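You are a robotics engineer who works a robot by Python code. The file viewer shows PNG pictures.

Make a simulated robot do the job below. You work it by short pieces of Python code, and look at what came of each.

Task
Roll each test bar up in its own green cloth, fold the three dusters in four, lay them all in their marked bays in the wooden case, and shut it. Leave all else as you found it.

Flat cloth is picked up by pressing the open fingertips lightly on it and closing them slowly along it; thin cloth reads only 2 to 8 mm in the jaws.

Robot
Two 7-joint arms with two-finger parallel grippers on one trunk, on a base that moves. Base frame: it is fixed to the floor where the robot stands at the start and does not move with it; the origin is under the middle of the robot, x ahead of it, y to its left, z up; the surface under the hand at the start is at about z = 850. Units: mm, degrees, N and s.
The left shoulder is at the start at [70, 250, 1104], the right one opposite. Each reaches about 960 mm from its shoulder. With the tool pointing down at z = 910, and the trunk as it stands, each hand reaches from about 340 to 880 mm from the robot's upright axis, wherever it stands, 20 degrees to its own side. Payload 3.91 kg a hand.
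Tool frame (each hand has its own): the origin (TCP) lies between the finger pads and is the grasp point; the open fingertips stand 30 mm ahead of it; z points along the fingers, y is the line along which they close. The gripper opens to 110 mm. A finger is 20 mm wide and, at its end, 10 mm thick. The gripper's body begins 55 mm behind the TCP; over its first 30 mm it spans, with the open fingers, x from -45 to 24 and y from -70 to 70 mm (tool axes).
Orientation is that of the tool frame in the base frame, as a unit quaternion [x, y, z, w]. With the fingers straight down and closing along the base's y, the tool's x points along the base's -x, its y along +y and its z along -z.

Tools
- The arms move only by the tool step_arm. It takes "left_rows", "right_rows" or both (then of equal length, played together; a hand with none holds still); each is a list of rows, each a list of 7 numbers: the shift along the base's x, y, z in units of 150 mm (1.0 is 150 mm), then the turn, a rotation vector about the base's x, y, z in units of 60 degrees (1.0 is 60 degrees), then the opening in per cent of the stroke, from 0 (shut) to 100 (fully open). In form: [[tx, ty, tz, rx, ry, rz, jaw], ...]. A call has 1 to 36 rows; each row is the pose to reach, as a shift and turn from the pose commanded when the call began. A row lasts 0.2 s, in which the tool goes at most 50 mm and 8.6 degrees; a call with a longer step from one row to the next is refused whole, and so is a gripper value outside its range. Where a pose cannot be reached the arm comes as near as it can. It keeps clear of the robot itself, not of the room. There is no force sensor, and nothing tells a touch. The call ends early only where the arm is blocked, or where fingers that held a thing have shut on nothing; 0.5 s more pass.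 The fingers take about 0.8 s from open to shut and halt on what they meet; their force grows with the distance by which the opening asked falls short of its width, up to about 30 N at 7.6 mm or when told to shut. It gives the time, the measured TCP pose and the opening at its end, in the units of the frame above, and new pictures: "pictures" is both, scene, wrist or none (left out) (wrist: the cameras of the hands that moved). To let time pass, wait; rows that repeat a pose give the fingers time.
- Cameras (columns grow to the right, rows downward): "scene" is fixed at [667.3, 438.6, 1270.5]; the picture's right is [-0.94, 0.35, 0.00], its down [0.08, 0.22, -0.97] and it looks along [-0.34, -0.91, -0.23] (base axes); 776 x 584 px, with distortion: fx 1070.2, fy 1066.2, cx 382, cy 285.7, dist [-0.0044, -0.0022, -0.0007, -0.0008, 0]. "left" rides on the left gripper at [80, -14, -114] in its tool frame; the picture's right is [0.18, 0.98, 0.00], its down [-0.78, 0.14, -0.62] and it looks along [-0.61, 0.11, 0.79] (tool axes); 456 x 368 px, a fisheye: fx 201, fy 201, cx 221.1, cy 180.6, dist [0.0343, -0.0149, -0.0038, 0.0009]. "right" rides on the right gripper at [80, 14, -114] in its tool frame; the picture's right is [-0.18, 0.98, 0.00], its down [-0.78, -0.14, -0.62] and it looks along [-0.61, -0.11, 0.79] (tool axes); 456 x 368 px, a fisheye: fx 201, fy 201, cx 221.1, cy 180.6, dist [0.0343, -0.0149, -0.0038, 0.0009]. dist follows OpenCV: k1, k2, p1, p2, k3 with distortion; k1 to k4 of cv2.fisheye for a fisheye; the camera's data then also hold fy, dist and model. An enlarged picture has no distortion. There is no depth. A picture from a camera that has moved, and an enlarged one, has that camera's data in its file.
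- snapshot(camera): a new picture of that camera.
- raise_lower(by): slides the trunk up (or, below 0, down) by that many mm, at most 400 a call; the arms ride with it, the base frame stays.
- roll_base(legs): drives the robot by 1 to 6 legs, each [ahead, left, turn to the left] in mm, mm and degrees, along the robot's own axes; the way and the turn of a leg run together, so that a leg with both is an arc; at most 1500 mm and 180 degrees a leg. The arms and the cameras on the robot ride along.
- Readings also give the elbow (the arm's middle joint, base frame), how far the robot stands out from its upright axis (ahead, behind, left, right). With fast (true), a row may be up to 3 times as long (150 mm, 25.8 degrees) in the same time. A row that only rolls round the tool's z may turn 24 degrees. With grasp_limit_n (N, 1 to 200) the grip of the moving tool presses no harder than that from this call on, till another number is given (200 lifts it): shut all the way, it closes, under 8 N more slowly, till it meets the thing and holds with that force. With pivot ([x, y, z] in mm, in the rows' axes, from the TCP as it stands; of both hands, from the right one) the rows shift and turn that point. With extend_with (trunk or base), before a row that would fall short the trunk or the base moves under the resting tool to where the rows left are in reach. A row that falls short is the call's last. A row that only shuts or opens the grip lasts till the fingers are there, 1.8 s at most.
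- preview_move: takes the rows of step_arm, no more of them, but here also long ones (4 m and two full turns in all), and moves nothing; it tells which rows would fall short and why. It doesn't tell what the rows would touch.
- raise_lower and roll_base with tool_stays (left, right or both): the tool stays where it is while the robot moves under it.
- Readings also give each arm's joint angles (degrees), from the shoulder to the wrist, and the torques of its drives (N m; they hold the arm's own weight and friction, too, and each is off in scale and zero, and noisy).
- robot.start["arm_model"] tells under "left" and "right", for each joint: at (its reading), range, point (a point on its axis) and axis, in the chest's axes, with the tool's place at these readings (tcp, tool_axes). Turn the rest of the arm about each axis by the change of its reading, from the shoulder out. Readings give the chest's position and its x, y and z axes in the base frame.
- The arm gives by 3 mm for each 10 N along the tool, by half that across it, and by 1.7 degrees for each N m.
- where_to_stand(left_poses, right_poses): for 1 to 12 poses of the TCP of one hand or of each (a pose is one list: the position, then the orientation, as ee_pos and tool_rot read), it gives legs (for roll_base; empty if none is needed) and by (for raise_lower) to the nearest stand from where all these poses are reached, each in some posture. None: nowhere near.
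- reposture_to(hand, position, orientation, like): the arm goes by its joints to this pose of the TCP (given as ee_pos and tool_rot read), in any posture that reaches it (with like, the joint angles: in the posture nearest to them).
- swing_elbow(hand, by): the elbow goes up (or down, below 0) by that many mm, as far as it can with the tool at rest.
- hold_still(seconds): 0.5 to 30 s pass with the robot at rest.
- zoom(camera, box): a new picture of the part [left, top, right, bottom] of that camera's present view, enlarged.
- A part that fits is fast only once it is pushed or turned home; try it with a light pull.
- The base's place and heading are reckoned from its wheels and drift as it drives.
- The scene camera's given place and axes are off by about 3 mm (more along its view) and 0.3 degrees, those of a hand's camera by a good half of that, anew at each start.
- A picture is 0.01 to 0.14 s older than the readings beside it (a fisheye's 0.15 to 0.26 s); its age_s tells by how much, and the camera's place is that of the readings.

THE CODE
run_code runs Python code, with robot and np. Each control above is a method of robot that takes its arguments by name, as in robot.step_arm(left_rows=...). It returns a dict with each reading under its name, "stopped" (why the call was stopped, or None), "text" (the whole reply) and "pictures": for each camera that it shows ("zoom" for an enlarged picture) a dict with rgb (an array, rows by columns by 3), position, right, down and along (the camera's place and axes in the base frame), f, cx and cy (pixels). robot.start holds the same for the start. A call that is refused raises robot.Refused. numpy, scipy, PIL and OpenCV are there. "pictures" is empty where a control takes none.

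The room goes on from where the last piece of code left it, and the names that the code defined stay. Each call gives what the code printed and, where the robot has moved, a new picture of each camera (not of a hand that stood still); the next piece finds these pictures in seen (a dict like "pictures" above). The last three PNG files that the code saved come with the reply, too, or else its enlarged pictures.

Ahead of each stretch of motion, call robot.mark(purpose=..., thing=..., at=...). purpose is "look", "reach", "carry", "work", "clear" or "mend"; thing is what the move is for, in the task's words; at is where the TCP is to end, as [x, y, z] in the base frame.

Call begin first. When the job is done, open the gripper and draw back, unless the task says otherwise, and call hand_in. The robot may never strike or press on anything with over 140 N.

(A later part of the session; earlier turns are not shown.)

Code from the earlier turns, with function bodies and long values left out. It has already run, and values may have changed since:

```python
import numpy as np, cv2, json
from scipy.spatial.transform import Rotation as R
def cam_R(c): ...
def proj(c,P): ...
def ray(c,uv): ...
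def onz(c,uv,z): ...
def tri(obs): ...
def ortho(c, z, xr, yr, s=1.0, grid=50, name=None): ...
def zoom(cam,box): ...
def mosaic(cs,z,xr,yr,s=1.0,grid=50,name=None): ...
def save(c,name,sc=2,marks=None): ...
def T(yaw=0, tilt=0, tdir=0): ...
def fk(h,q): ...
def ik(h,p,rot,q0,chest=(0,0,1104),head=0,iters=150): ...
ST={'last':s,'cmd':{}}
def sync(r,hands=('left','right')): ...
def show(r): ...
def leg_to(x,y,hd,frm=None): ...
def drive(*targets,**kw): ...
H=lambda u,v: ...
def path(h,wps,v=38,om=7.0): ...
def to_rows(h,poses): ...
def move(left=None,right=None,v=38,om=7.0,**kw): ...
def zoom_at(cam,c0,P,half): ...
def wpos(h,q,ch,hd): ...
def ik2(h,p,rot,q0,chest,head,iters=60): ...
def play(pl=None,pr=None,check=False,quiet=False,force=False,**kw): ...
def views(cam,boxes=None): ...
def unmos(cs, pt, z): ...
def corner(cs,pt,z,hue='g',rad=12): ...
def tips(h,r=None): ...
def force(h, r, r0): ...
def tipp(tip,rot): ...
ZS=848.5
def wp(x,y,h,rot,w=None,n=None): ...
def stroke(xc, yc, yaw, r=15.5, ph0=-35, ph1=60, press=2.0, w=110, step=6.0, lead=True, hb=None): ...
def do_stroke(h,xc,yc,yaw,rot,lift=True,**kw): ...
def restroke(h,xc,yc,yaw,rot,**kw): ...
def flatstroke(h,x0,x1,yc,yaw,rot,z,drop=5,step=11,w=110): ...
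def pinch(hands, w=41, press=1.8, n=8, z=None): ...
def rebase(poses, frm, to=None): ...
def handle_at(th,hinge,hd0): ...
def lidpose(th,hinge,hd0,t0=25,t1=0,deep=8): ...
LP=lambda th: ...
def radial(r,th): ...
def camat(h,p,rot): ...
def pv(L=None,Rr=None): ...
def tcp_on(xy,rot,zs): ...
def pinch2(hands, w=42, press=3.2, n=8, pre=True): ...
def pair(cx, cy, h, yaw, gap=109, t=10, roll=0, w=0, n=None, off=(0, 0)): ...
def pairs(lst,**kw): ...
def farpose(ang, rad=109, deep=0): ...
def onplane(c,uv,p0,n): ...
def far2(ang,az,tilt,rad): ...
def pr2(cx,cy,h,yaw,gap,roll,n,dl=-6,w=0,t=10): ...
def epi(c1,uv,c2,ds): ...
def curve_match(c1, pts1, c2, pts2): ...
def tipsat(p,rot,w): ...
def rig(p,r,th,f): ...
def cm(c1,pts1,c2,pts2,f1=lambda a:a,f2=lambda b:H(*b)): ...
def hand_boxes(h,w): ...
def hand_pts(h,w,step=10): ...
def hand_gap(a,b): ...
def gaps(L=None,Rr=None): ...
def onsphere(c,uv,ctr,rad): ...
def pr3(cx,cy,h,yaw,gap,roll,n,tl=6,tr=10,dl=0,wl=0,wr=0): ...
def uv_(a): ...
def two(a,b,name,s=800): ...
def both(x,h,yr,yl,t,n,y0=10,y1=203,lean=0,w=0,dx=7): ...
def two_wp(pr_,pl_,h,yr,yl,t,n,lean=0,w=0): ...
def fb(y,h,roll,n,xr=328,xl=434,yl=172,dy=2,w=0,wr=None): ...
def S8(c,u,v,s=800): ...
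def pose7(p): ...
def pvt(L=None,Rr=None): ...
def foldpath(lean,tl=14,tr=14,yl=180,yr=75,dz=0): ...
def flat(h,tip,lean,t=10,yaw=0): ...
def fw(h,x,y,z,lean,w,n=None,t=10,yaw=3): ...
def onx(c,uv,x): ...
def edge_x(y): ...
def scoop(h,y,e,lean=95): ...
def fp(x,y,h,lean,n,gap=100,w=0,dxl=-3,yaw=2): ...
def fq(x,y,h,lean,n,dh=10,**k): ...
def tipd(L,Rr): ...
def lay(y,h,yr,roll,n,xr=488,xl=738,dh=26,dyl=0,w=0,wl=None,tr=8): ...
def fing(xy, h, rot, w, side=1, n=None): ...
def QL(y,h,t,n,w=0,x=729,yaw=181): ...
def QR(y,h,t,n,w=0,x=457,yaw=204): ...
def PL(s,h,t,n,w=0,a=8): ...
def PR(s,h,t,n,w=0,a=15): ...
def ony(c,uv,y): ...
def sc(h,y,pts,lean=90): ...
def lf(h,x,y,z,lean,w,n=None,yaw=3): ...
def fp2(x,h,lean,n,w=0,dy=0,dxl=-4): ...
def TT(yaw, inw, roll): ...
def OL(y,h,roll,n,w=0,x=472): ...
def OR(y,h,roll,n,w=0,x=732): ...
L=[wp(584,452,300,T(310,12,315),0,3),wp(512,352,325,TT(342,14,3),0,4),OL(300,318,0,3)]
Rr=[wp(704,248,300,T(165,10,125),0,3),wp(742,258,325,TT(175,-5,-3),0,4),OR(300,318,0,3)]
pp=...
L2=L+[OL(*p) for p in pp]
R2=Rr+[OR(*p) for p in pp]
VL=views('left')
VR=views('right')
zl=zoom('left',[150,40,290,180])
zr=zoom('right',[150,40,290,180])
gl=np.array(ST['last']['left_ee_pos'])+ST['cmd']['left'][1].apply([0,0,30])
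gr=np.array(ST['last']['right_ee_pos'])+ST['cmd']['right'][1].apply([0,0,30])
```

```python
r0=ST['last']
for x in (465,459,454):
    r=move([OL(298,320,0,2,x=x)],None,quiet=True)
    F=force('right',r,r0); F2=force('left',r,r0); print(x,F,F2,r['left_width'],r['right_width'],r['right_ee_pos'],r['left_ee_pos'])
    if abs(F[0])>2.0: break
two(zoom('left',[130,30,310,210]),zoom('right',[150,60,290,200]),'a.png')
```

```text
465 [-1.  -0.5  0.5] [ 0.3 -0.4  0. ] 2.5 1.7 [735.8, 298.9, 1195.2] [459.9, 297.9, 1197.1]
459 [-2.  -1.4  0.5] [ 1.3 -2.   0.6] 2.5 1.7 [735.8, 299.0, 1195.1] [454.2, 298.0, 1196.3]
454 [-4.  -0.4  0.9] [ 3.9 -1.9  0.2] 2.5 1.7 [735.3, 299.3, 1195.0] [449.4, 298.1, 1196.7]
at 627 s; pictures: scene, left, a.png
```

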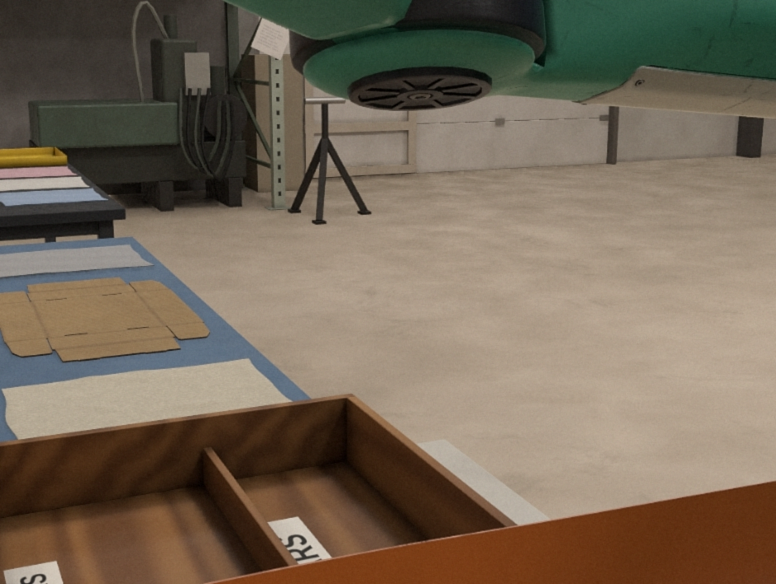

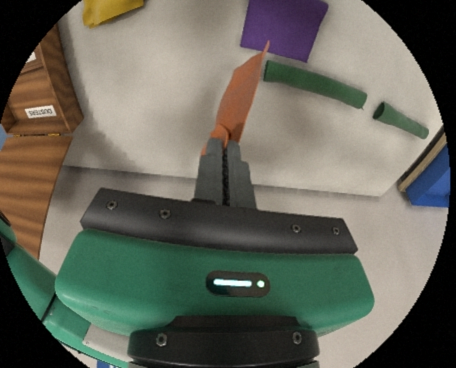

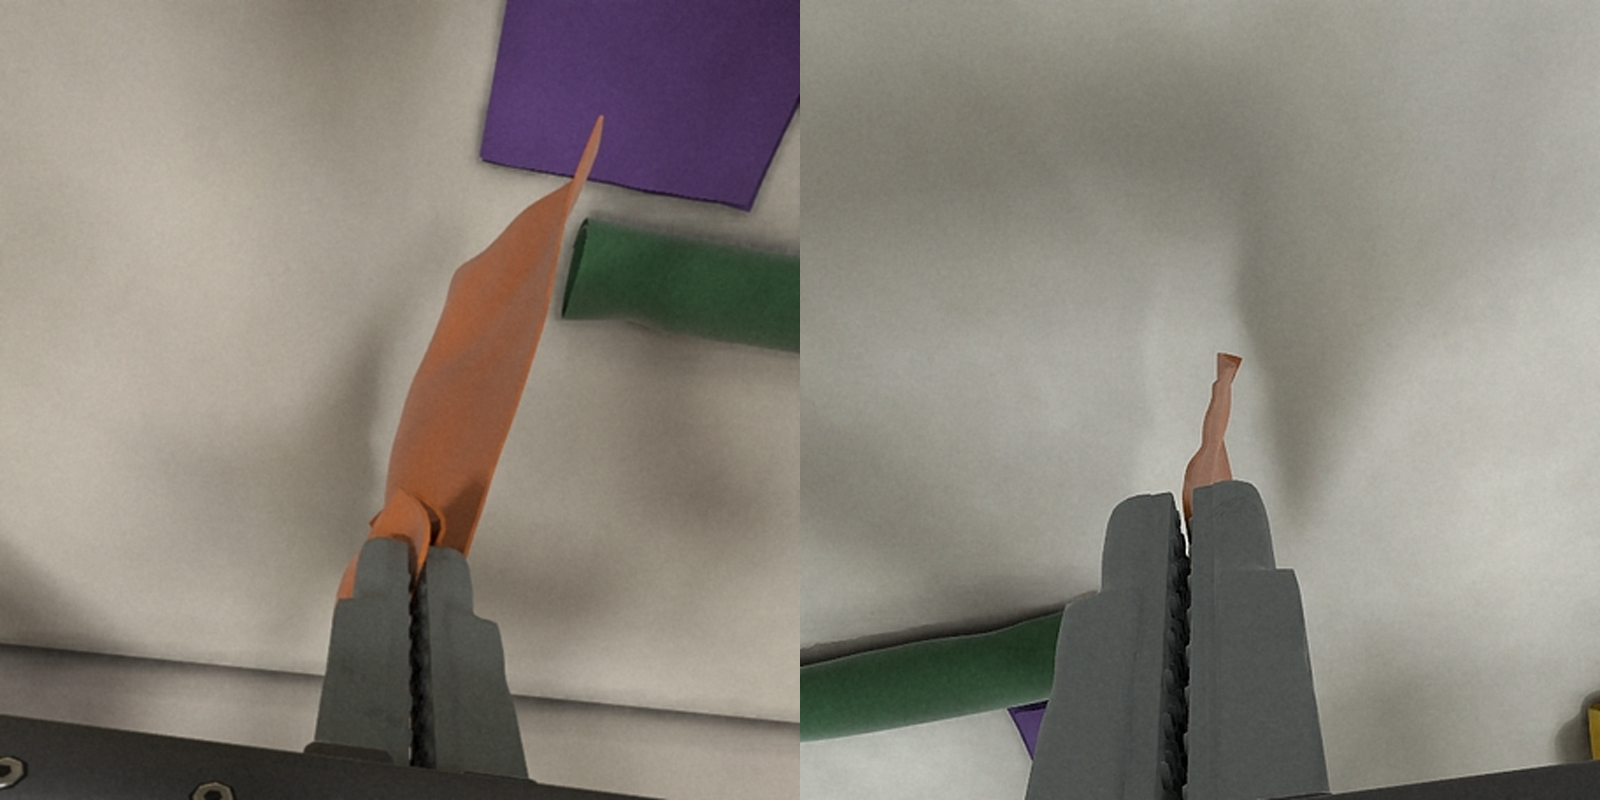

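```python
def OL(y,h,roll,n,w=0,x=470): return wp(x,y,h,TT(360,14,roll),w,n)
def OR(y,h,roll,n,w=0,x=742): return wp(x,y,h,TT(180,-3,roll),w,n)
pp=[(268,304,0,2),(240,268,0,2),(200,230,0,2),(150,180,-4,2),(100,128,-8,2),(52,80,-12,2),(8,42,-14,2)]
L=[OL(*p) for p in pp]; Rr=[OR(*p) for p in pp]
print(tipd(L,Rr),gaps(L,Rr),pvt(L,Rr))
if min(gaps(L,Rr))>15 and pvt(L,Rr)=='OK':
    robot.mark(purpose='work',thing='orange duster',at=list(L[-1][0]))
    move(L,Rr)
    VL=views('left'); VR=views('right')
    two(VL[0],VR[0],'a.png')
    mosaic(VL,ZS+2,(360,780),(-50,330),2,50,'b.png')
    mosaic(VR,ZS+2,(380,800),(-50,330),2,50,'c.png')
```

```text
[275, 272, 272, 272, 272, 272, 272, 272, 272, 272, 272, 272, 272, 272] [207, 205, 205, 205, 205, 205, 204, 204, 204, 204, 204, 204, 204, 204] OK
t 630.5 stopped None base [29.0, 234.7, 2.1] chest z 1262.6
  left [464.2, 0.4, 918.1] err [ 1.4 -0.4 -0.6] rot err 0.5 w 2.5 q [75, -23, -102, 73, 66, -95, 97] elb [440, 320, 1167]
  right [744.6, 0.3, 918.8] err [ 1.  -0.4 -0.8] rot err 0.0 w 1.7 q [66, 35, -70, 67, 83, -83, -150] elb [423, -218, 1129]
at 631 s; pictures: scene, right, left, a.png, b.png, c.png
```

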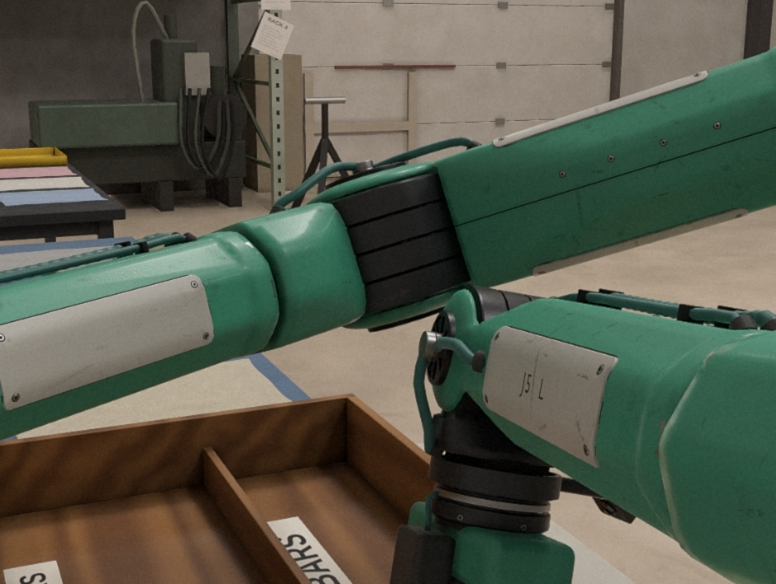

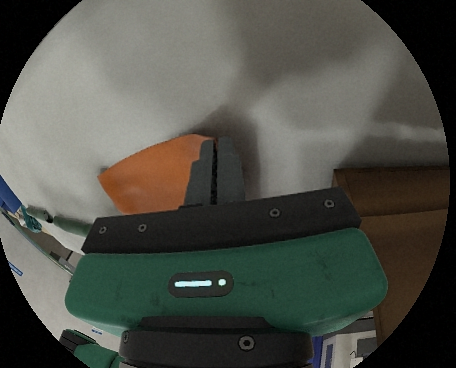

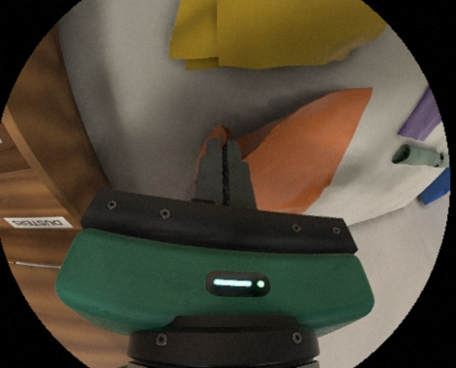

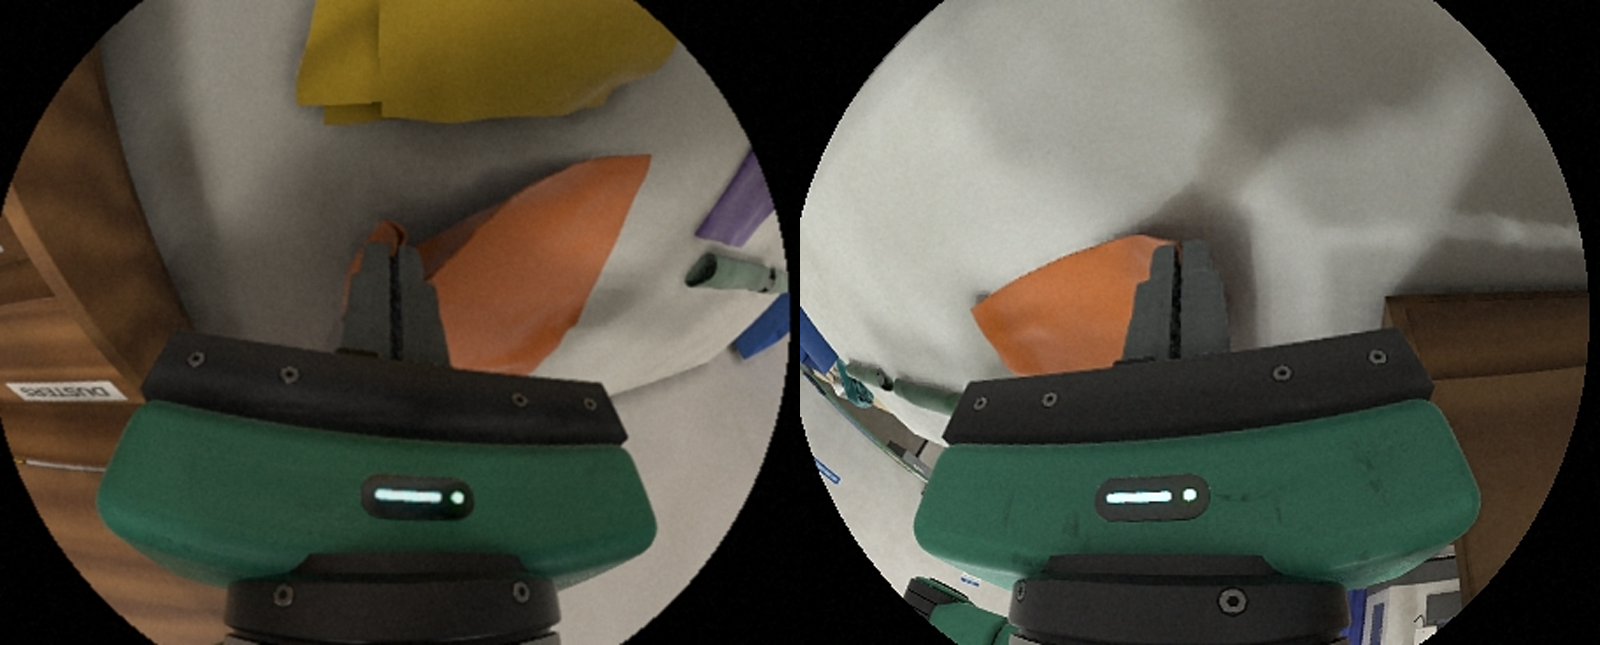

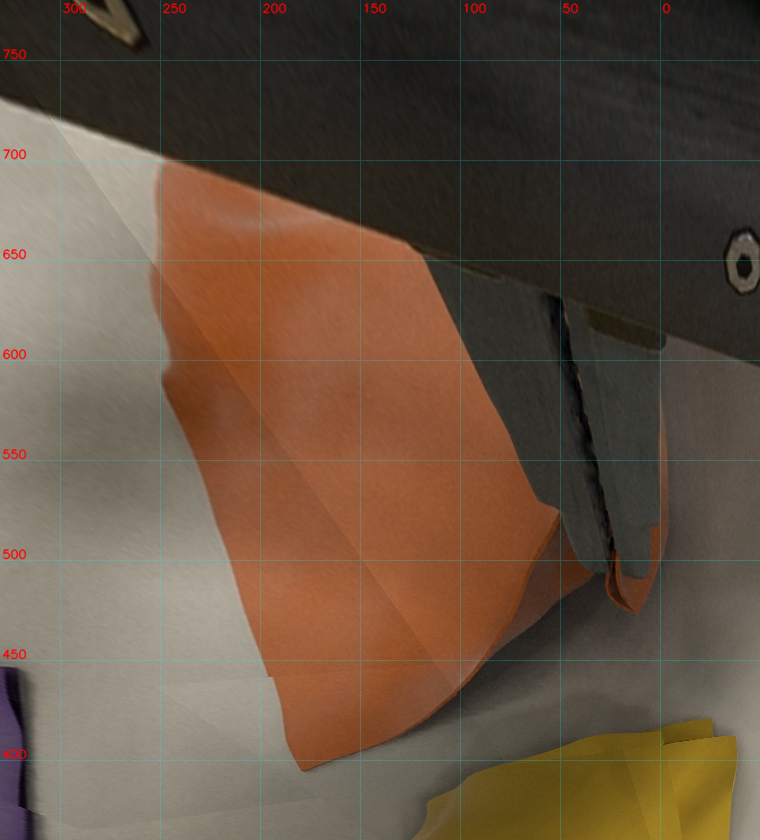

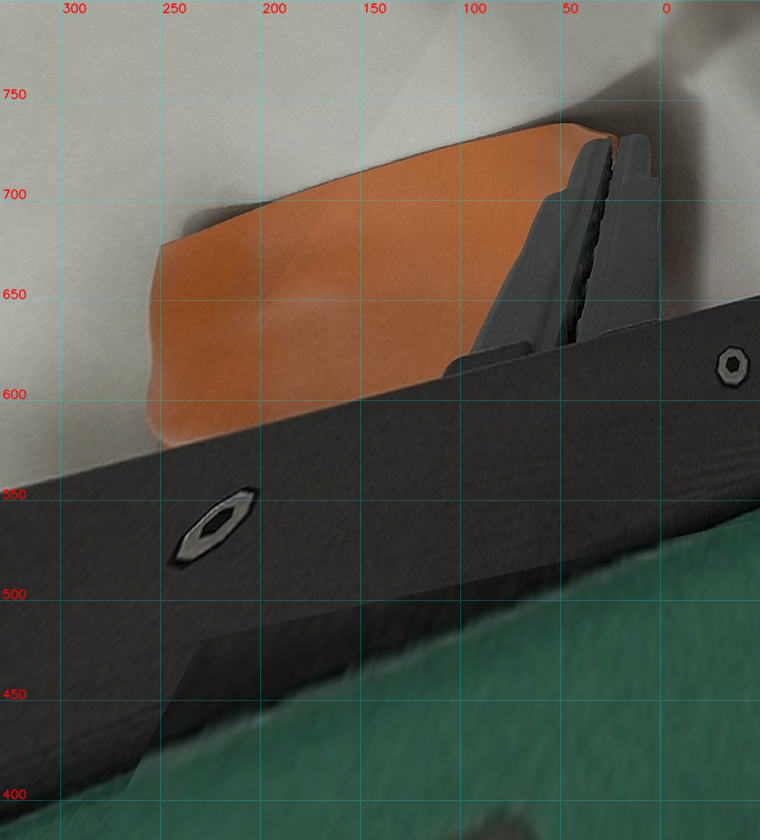

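```python
two(zoom('left',[185,110,265,190]),zoom('left',[215,70,385,240]),'a.png')
```

```text
at 631 s; pictures: a.png
```

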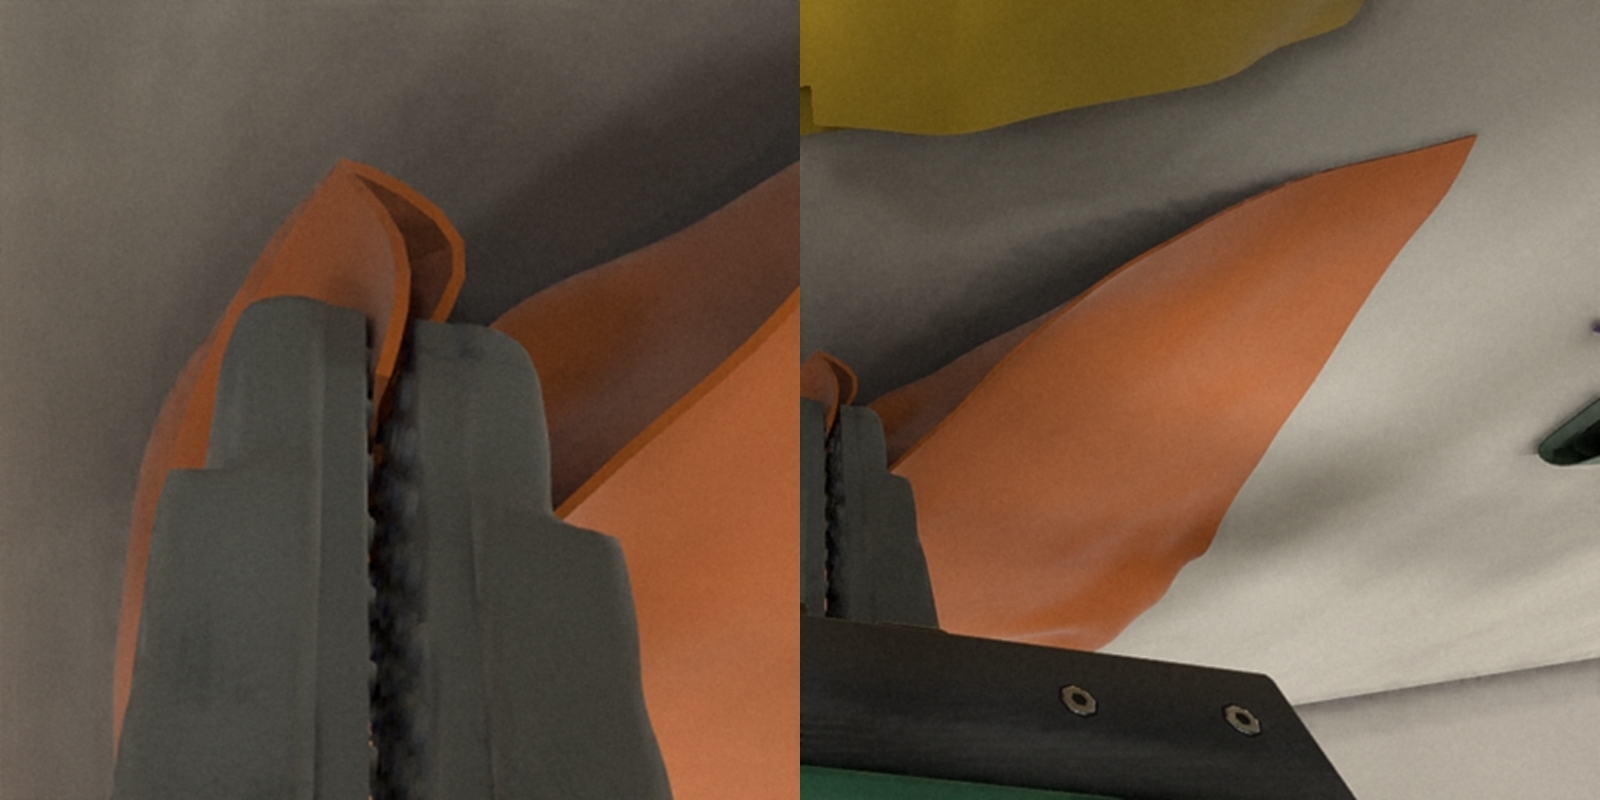

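```python
L=[wp(476,40,84,TT(320,10,-8),0,3),wp(480,80,125,TT(270,6,-4),0,3)]
Rr=[OR(40,80,-8,3),OR(80,120,-4,3)]
print(tipd(L,Rr),gaps(L,Rr),pvt(L,Rr))
if min(gaps(L,Rr))>15 and pvt(L,Rr)=='OK':
    robot.mark(purpose='mend',thing='orange duster',at=list(L[-1][0]))
    move(L,Rr)
    VL=views('left'); VR=views('right')
    two(VL[0],zoom('left',[170,60,330,220]),'a.png')
```

```text
[272, 272, 272, 273, 275, 276, 273, 271, 269, 267, 266, 264, 263, 263, 262, 262] [203, 201, 198, 197, 198, 193, 185, 178, 172, 166, 162, 159, 157, 156, 157, 157] OK
t 634.4 stopped None base [29.1, 234.4, 2.0] chest z 1261.7
  left [479.4, 75.6, 1002.3] err [ 2.5 -2.3 -1. ] rot err 0.2 w 2.3 q [86, -7, -97, 92, 81, -89, 8] elb [484, 430, 1235]
  right [744.7, 74.2, 996.9] err [ 1.1 -3.7 -1.5] rot err 0.3 w 1.7 q [75, 27, -74, 70, 79, -93, -138] elb [463, -171, 1171]
Traceback (most recent call last):
  File "code254", line 8, in <module>
    two(VL[0],zoom('left',[170,60,330,220]),'a.png')
    ~~~^^^^^^^^^^^^^^^^^^^^^^^^^^^^^^^^^^^^^^^^^^^^^
  File "code141", line 2, in two
    def two(a,b,name,s=800): Image.fromarray(np.hstack([cv2.resize(c['rgb'],(s,int(s*c['rgb'].shape[0]/c['rgb'].shape[1])),interpolation=cv2.INTER_CUBIC) for c in (a,b)])).save(name)
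                                             ~~~~~~~~~^^^^^^^^^^^^^^^^^^^^^^^^^^^^^^^^^^^^^^^^^^^^^^^^^^^^^^^^^^^^^^^^^^^^^^^^^^^^^^^^^^^^^^^^^^^^^^^^^^^^^^^^^^^^^^^^^^^^
ValueError: all the input array dimensions except for the concatenation axis must match exactly, but along dimension 0, the array at index 0 has size 645 and the array at index 1 has size 800
at 634 s; pictures: scene, right, left, 2392_zoom.png, 2393_zoom.png, 2394_zoom.png
```

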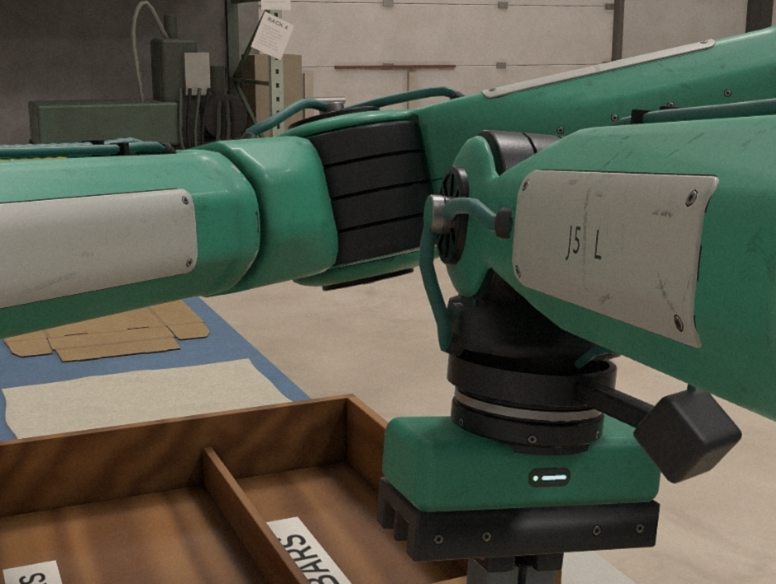

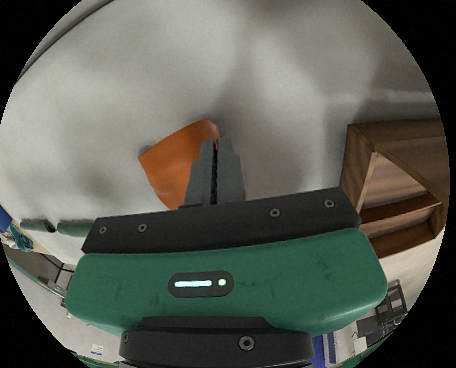

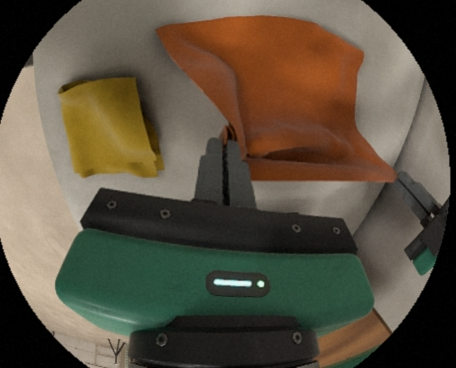

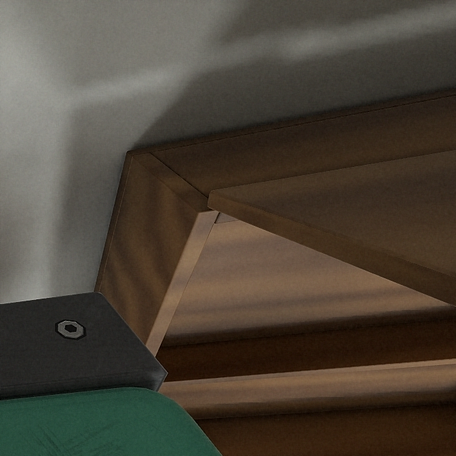

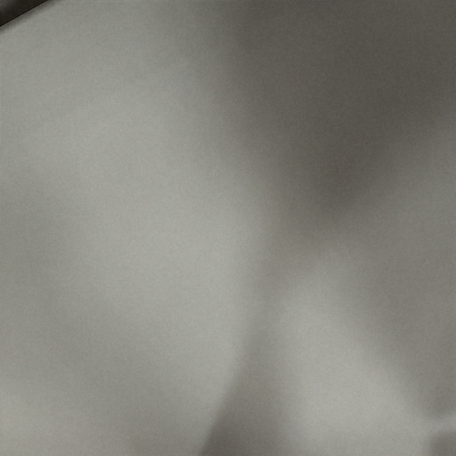

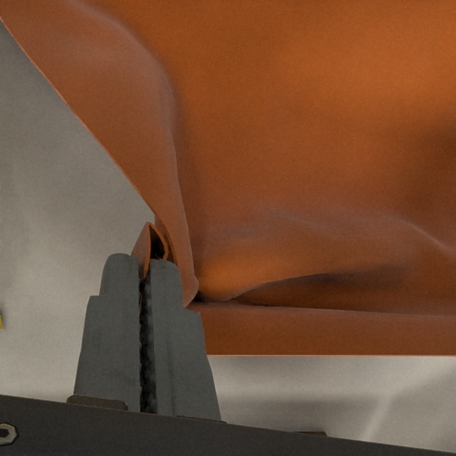

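```python
two(zoom('left',[195,110,275,190]),zoom('left',[140,0,400,260]),'a.png')
```

```text
at 634 s; pictures: a.png
```

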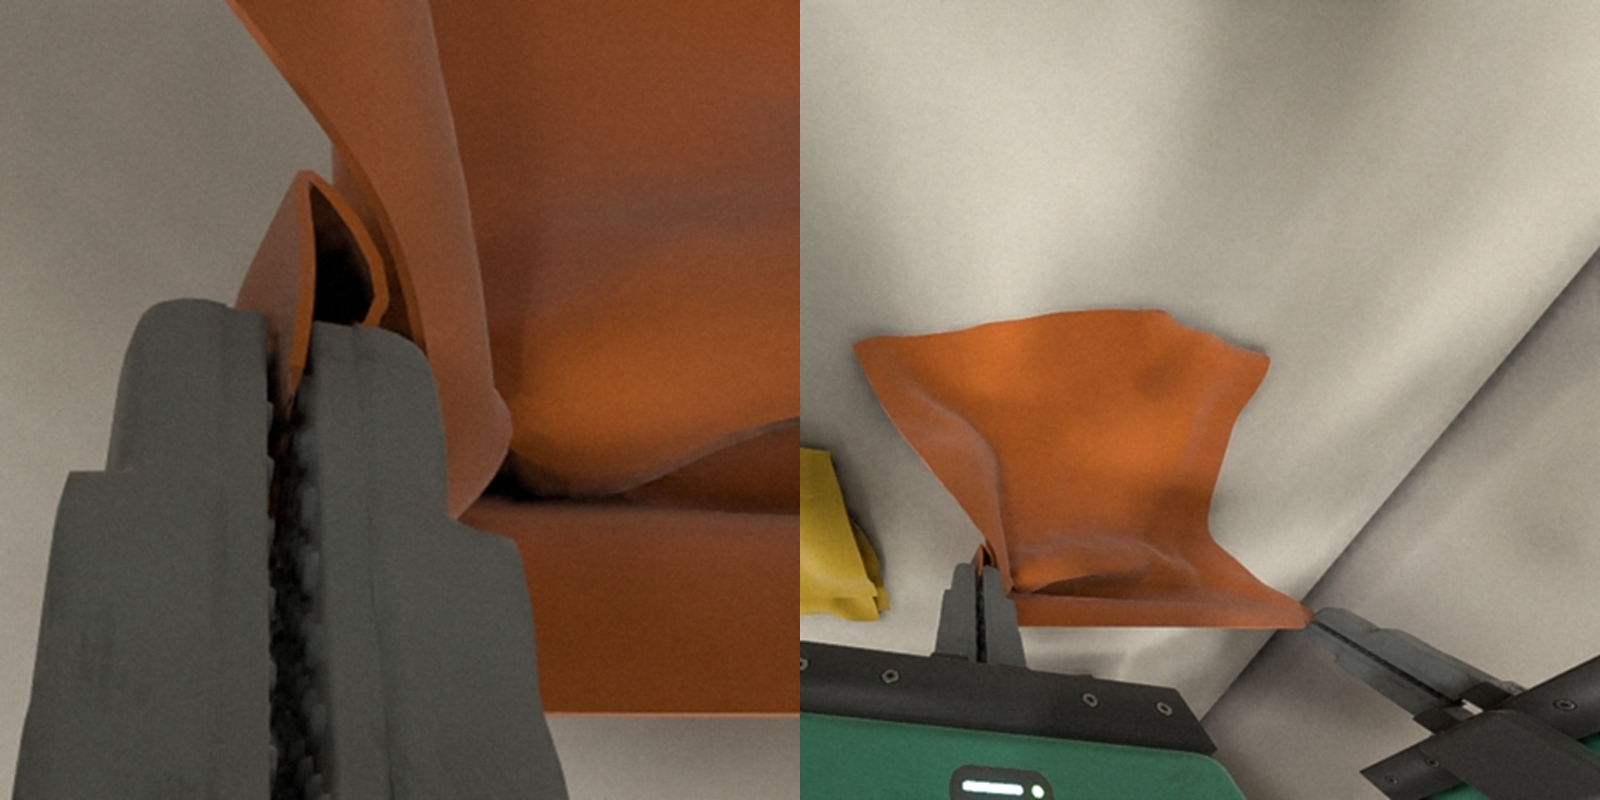

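```python
L=[wp(482,48,72,TT(285,4,-6),0,3),wp(484,22,17,TT(300,0,-4),0,3),wp(484,22,17,TT(300,0,-4),16,3)]
Rr=[OR(48,76,-8,3,x=740),OR(20,36,-12,3,x=738),OR(20,36,-12,3,x=738)]
print(tipd(L,Rr),gaps(L,Rr),pvt(L,Rr))
if min(gaps(L,Rr))>15 and pvt(L,Rr)=='OK':
    move(L,Rr)
    VL=views('left')
    two(zoom('left',[185,105,275,195]),zoom('left',[140,0,400,260]),'a.png')
```

```text
[261, 260, 258, 257, 255, 255, 255, 255, 255] [154, 150, 146, 143, 140, 138, 138, 138, 138] OK
t 642.1 stopped None base [29.1, 234.4, 2.0] chest z 1262.3
  left [485.5, 19.0, 894.3] err [ 1.5 -0.9 -1.1] rot err 0.3 w 16.0 q [75, -16, -101, 73, 78, -83, 29] elb [457, 370, 1159]
  right [741.8, 13.1, 912.6] err [ 2.2 -0.7 -1.2] rot err 0.3 w 1.7 q [66, 34, -72, 68, 82, -83, -148] elb [429, -211, 1131]
at 642 s; pictures: scene, right, left, a.png
```

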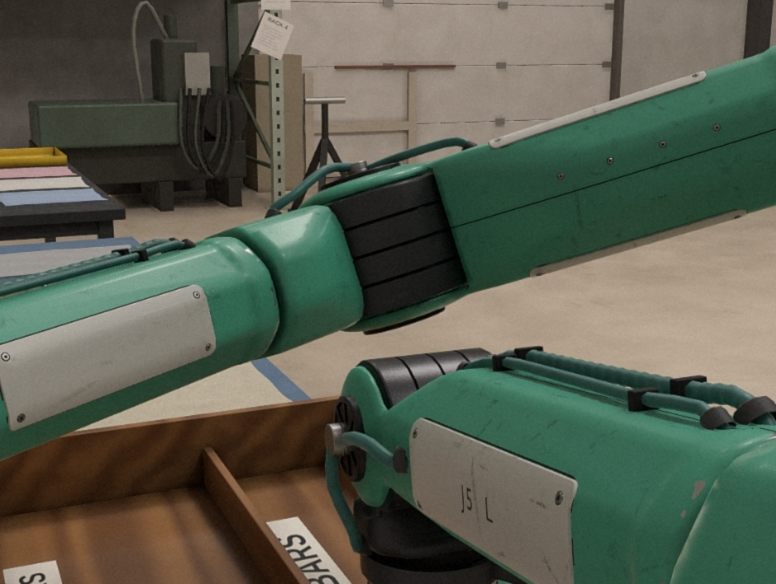

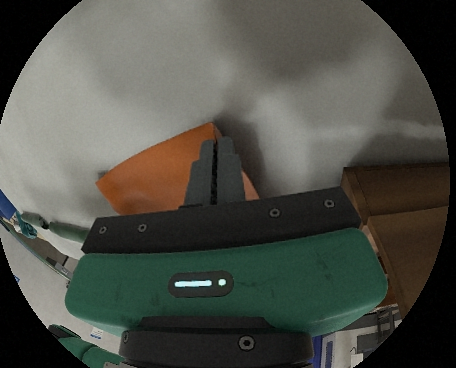

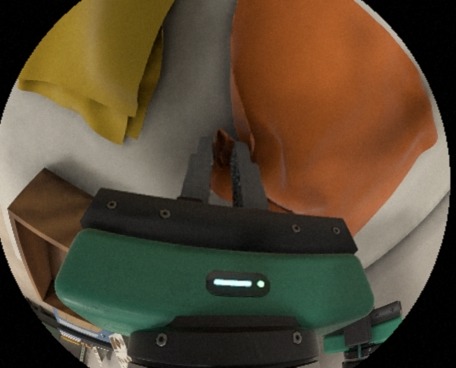

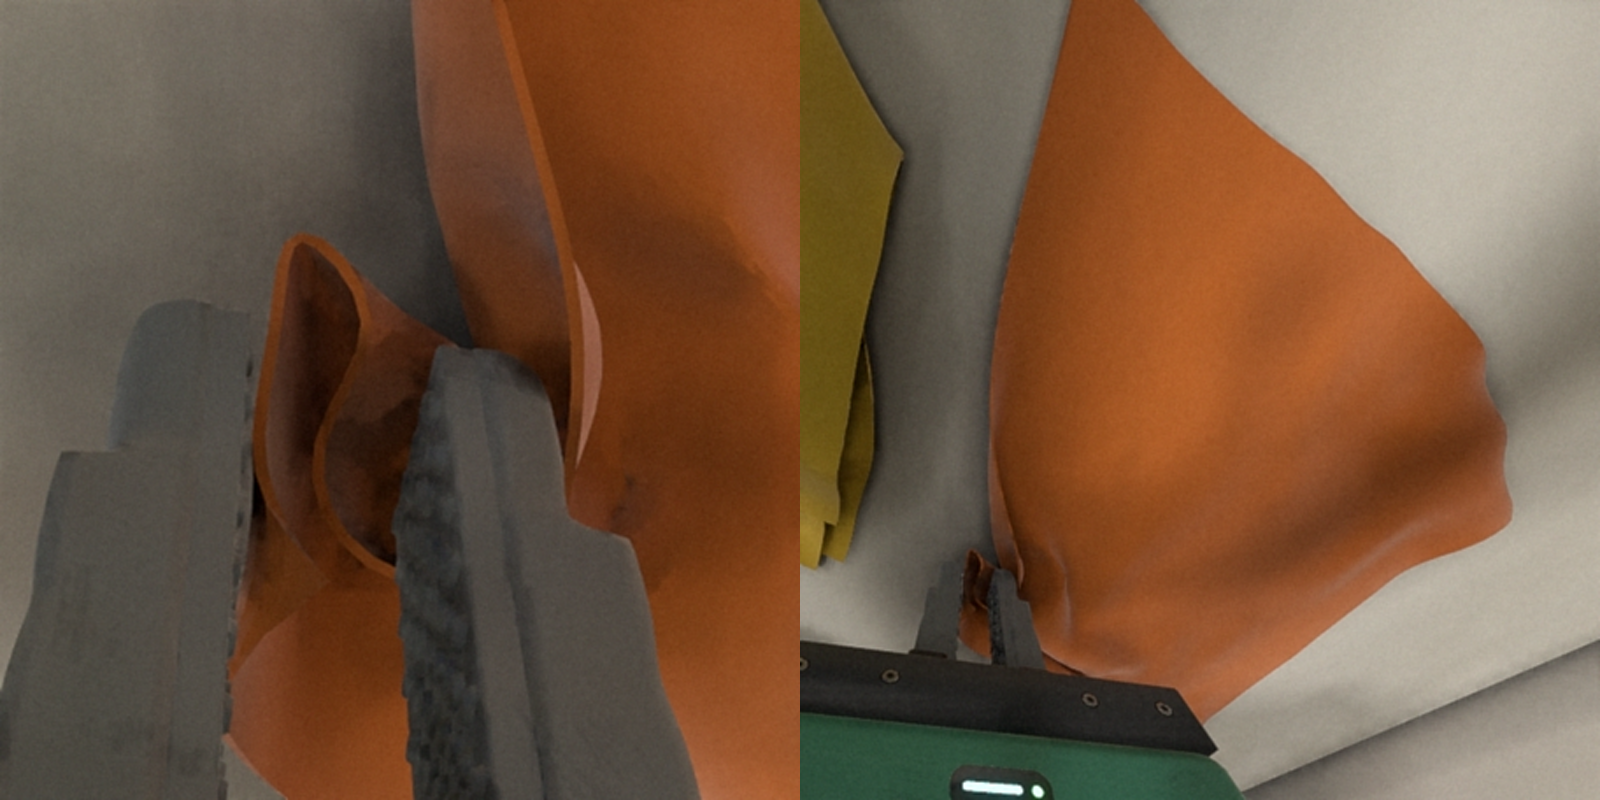

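```python
zl=zoom('left',[185,105,275,195]); r=ST['last']; p=np.array(r['left_ee_pos']); Rt=R.from_quat(r['left_tool_rot'])
def intool(c,uv,xs):
    o=Rt.inv().apply(np.array(c['position'])-p); d=Rt.inv().apply(ray(c,uv)[0])
    return [ (o+d*(x-o[0])/d[0]).round(0).tolist() for x in xs]
for nm,u,v in [('tip',325,580),('corner edge',265,480),('far edge',235,670),('sharp',300,238),('loop1',360,320),('loop2',320,470),('loop3',390,572)]:
    print(nm,intool(zl,S8(zl,u,v),[-15,-8,0,8,15]))
print(Rt.as_matrix().round(2))
```

```text
tip [[-15.0, 3.0, 26.0], [-8.0, 2.0, 16.0], [0.0, 0.0, 4.0], [8.0, -1.0, -8.0], [15.0, -3.0, -18.0]]
corner edge [[-15.0, -4.0, 43.0], [-8.0, -5.0, 32.0], [0.0, -6.0, 19.0], [8.0, -6.0, 6.0], [15.0, -7.0, -6.0]]
far edge [[-15.0, -6.0, 9.0], [-8.0, -6.0, 0.0], [0.0, -7.0, -10.0], [8.0, -8.0, -21.0], [15.0, -9.0, -30.0]]
sharp [[-15.0, -1.0, 109.0], [-8.0, -2.0, 93.0], [0.0, -3.0, 74.0], [8.0, -4.0, 55.0], [15.0, -5.0, 39.0]]
loop1 [[-15.0, 8.0, 86.0], [-8.0, 6.0, 72.0], [0.0, 4.0, 55.0], [8.0, 2.0, 38.0], [15.0, 1.0, 23.0]]
loop2 [[-15.0, 2.0, 47.0], [-8.0, 1.0, 36.0], [0.0, -0.0, 22.0], [8.0, -2.0, 8.0], [15.0, -3.0, -3.0]]
loop3 [[-15.0, 10.0, 29.0], [-8.0, 8.0, 19.0], [0.0, 6.0, 7.0], [8.0, 4.0, -5.0], [15.0, 2.0, -16.0]]
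[[-0.5   0.87 -0.01]
 [ 0.86  0.5   0.07]
 [ 0.06  0.03 -1.  ]]
at 642 s; pictures: 2415_zoom.png
```

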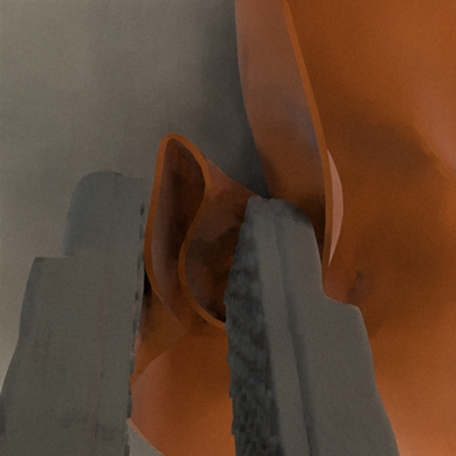

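```python
p0,R0,_=ST['cmd']['left']; p0=np.array(p0)
def rel(x,yr,z,w,n): return (p0+R0.apply([x,yr-w/2,z]),R0,w/1.1,n)   # yr: place of the +y finger's inner face
L=[rel(-2,8.8,-9,17.6,2),rel(-6,-3.5,-9,13,3),rel(-6,-3.5,2,13,3)]
move(L,None)
two(zoom('left',[185,105,275,195]),zoom('left',[140,0,400,260]),'a.png')
```

```text
t 644.2 stopped None base [29.1, 234.4, 2.0] chest z 1262.3
  left [480.3, 9.5, 891.8] err [ 2.  -0.4 -0.9] rot err 0.2 w 11.0 q [74, -17, -101, 72, 77, -84, 30] elb [454, 361, 1156]
  right [742.1, 13.3, 912.4] err [ 2.5 -0.5 -1.4] rot err 0.3 w 1.7 q [66, 34, -72, 67, 82, -83, -148] elb [429, -210, 1131]
at 644 s; pictures: scene, left, a.png
```

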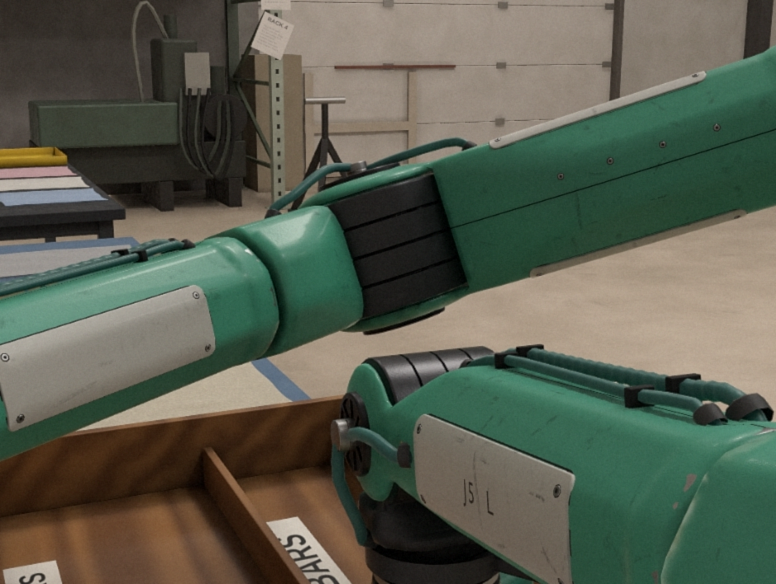

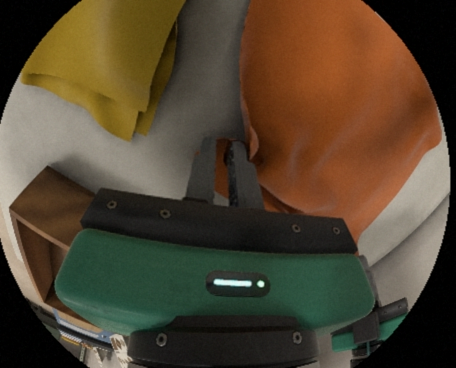

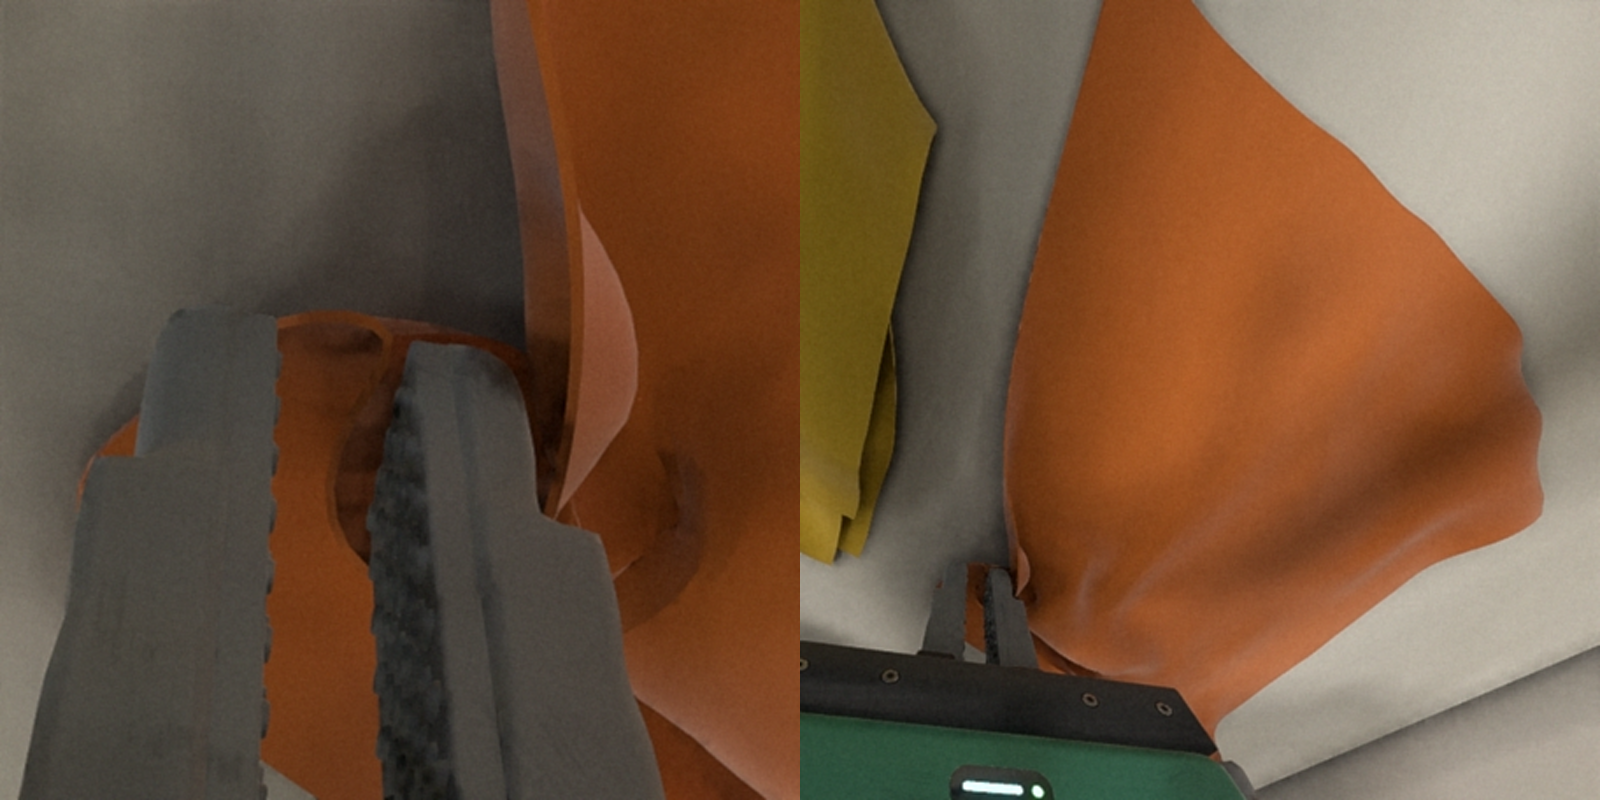

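```python
L=[rel(-6,-6,-12,20,2),rel(-6,-10,-14,44,3)]
move(L,None)
hL=zoom('left',[160,95,290,225]); two(hL,zoom('left',[140,0,400,260]),'a.png')
VL=views('left'); mosaic(VL,ZS+4,(400,580),(-70,110),4,25,'b.png');
```

```text
t 645.5 stopped None base [29.1, 234.4, 2.0] chest z 1262.3
  left [460.9, -2.8, 906.5] err [ 1.6 -0.6 -1.4] rot err 0.2 w 40.1 q [75, -18, -100, 74, 77, -85, 32] elb [451, 351, 1161]
  right [742.1, 13.2, 912.3] err [ 2.5 -0.6 -1.5] rot err 0.3 w 1.7 q [66, 34, -72, 67, 82, -83, -148] elb [429, -210, 1131]
at 646 s; pictures: scene, left, a.png, b.png
```

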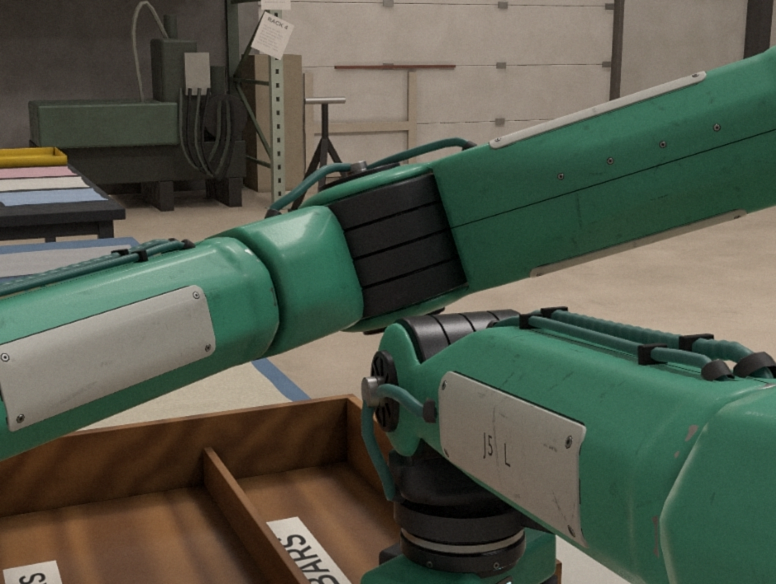

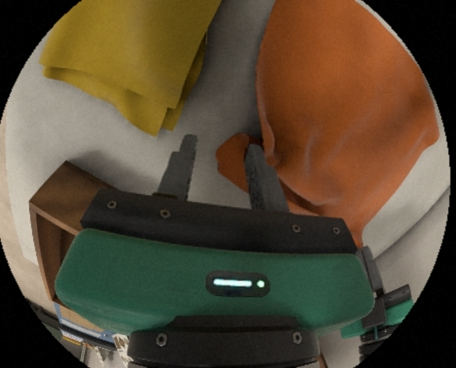

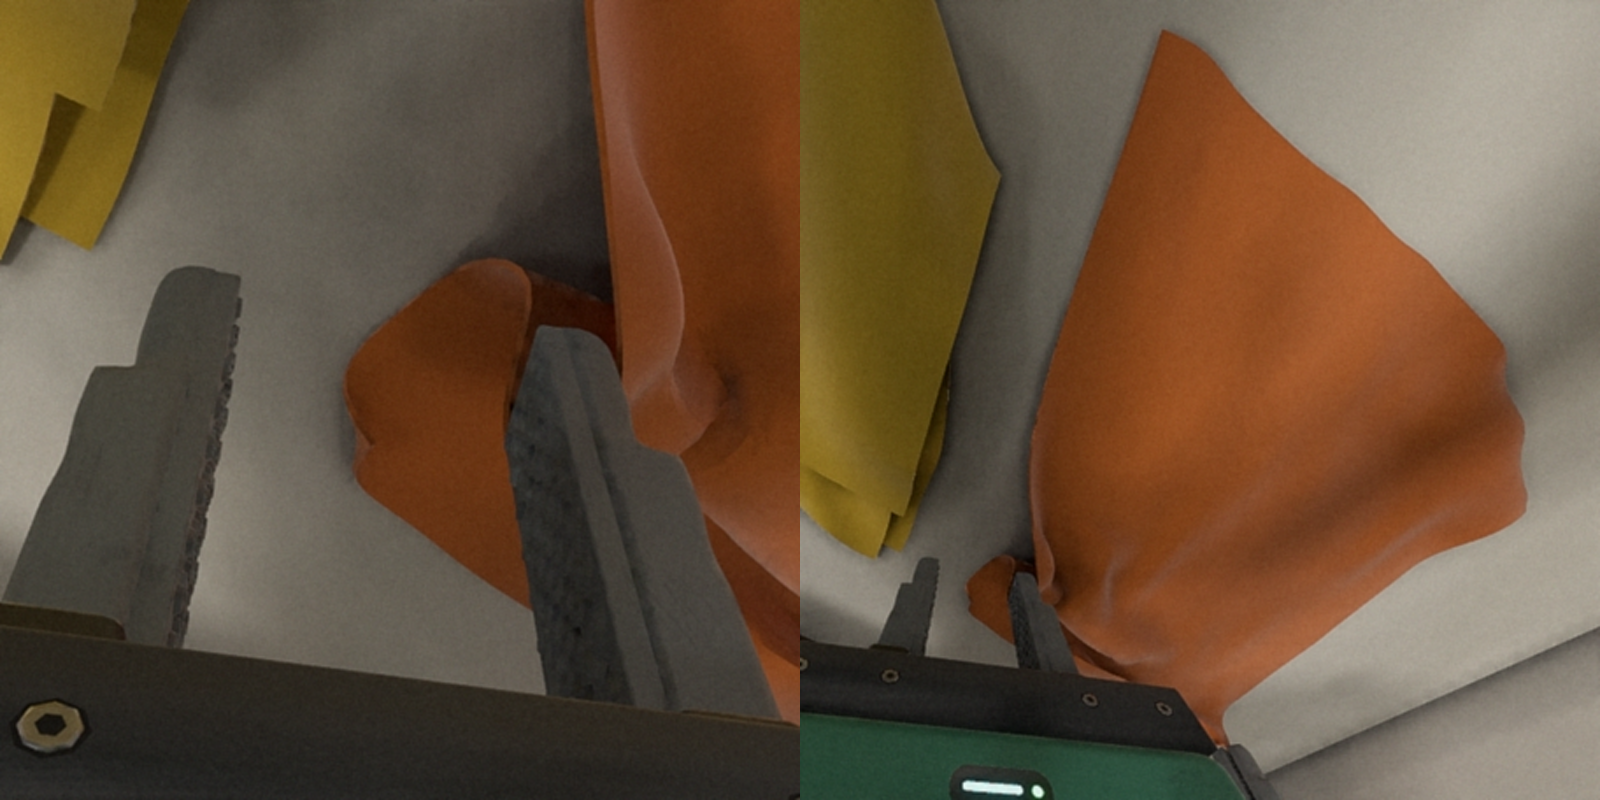

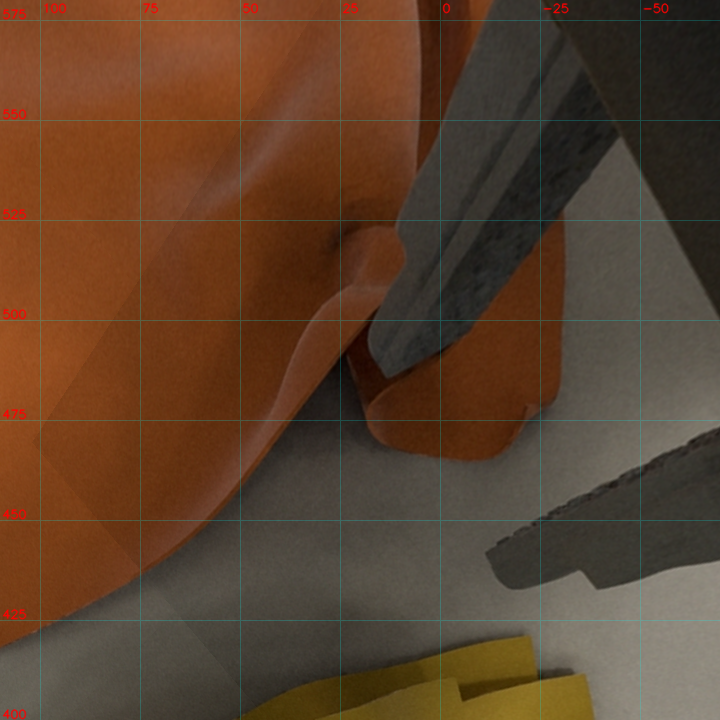

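```python
rotL=T(315,3,45); qL=(481,-13.5)
L=[fing(qL,18,rotL,34,1,3),fing(qL,5,rotL,34,1,2)]
print(gaps(L,None),pvt(L,None))
r0=move(L,None,quiet=True)
r=move([fing(qL,-0.6,rotL,34,1,2)],None); print(force('left',r,r0))
hL=zoom('left',[160,95,290,225]); save(hL,'a.png',2)
```

```text
[163, 163, 164, 164, 164] OK
t 647.6 stopped None base [29.1, 234.4, 2.0] chest z 1262.8
  left [469.7, -27.1, 877.8] err [ 1.8 -0.5  0.8] rot err 0.2 w 30.8 q [72, -22, -102, 67, 74, -81, 45] elb [438, 330, 1144]
  right [742.0, 13.5, 912.6] err [ 2.4 -0.3 -1.2] rot err 0.3 w 1.7 q [66, 34, -72, 67, 82, -83, -148] elb [429, -210, 1131]
[ 3.1 -0.3  7.8]
at 648 s; pictures: scene, left, a.png
```

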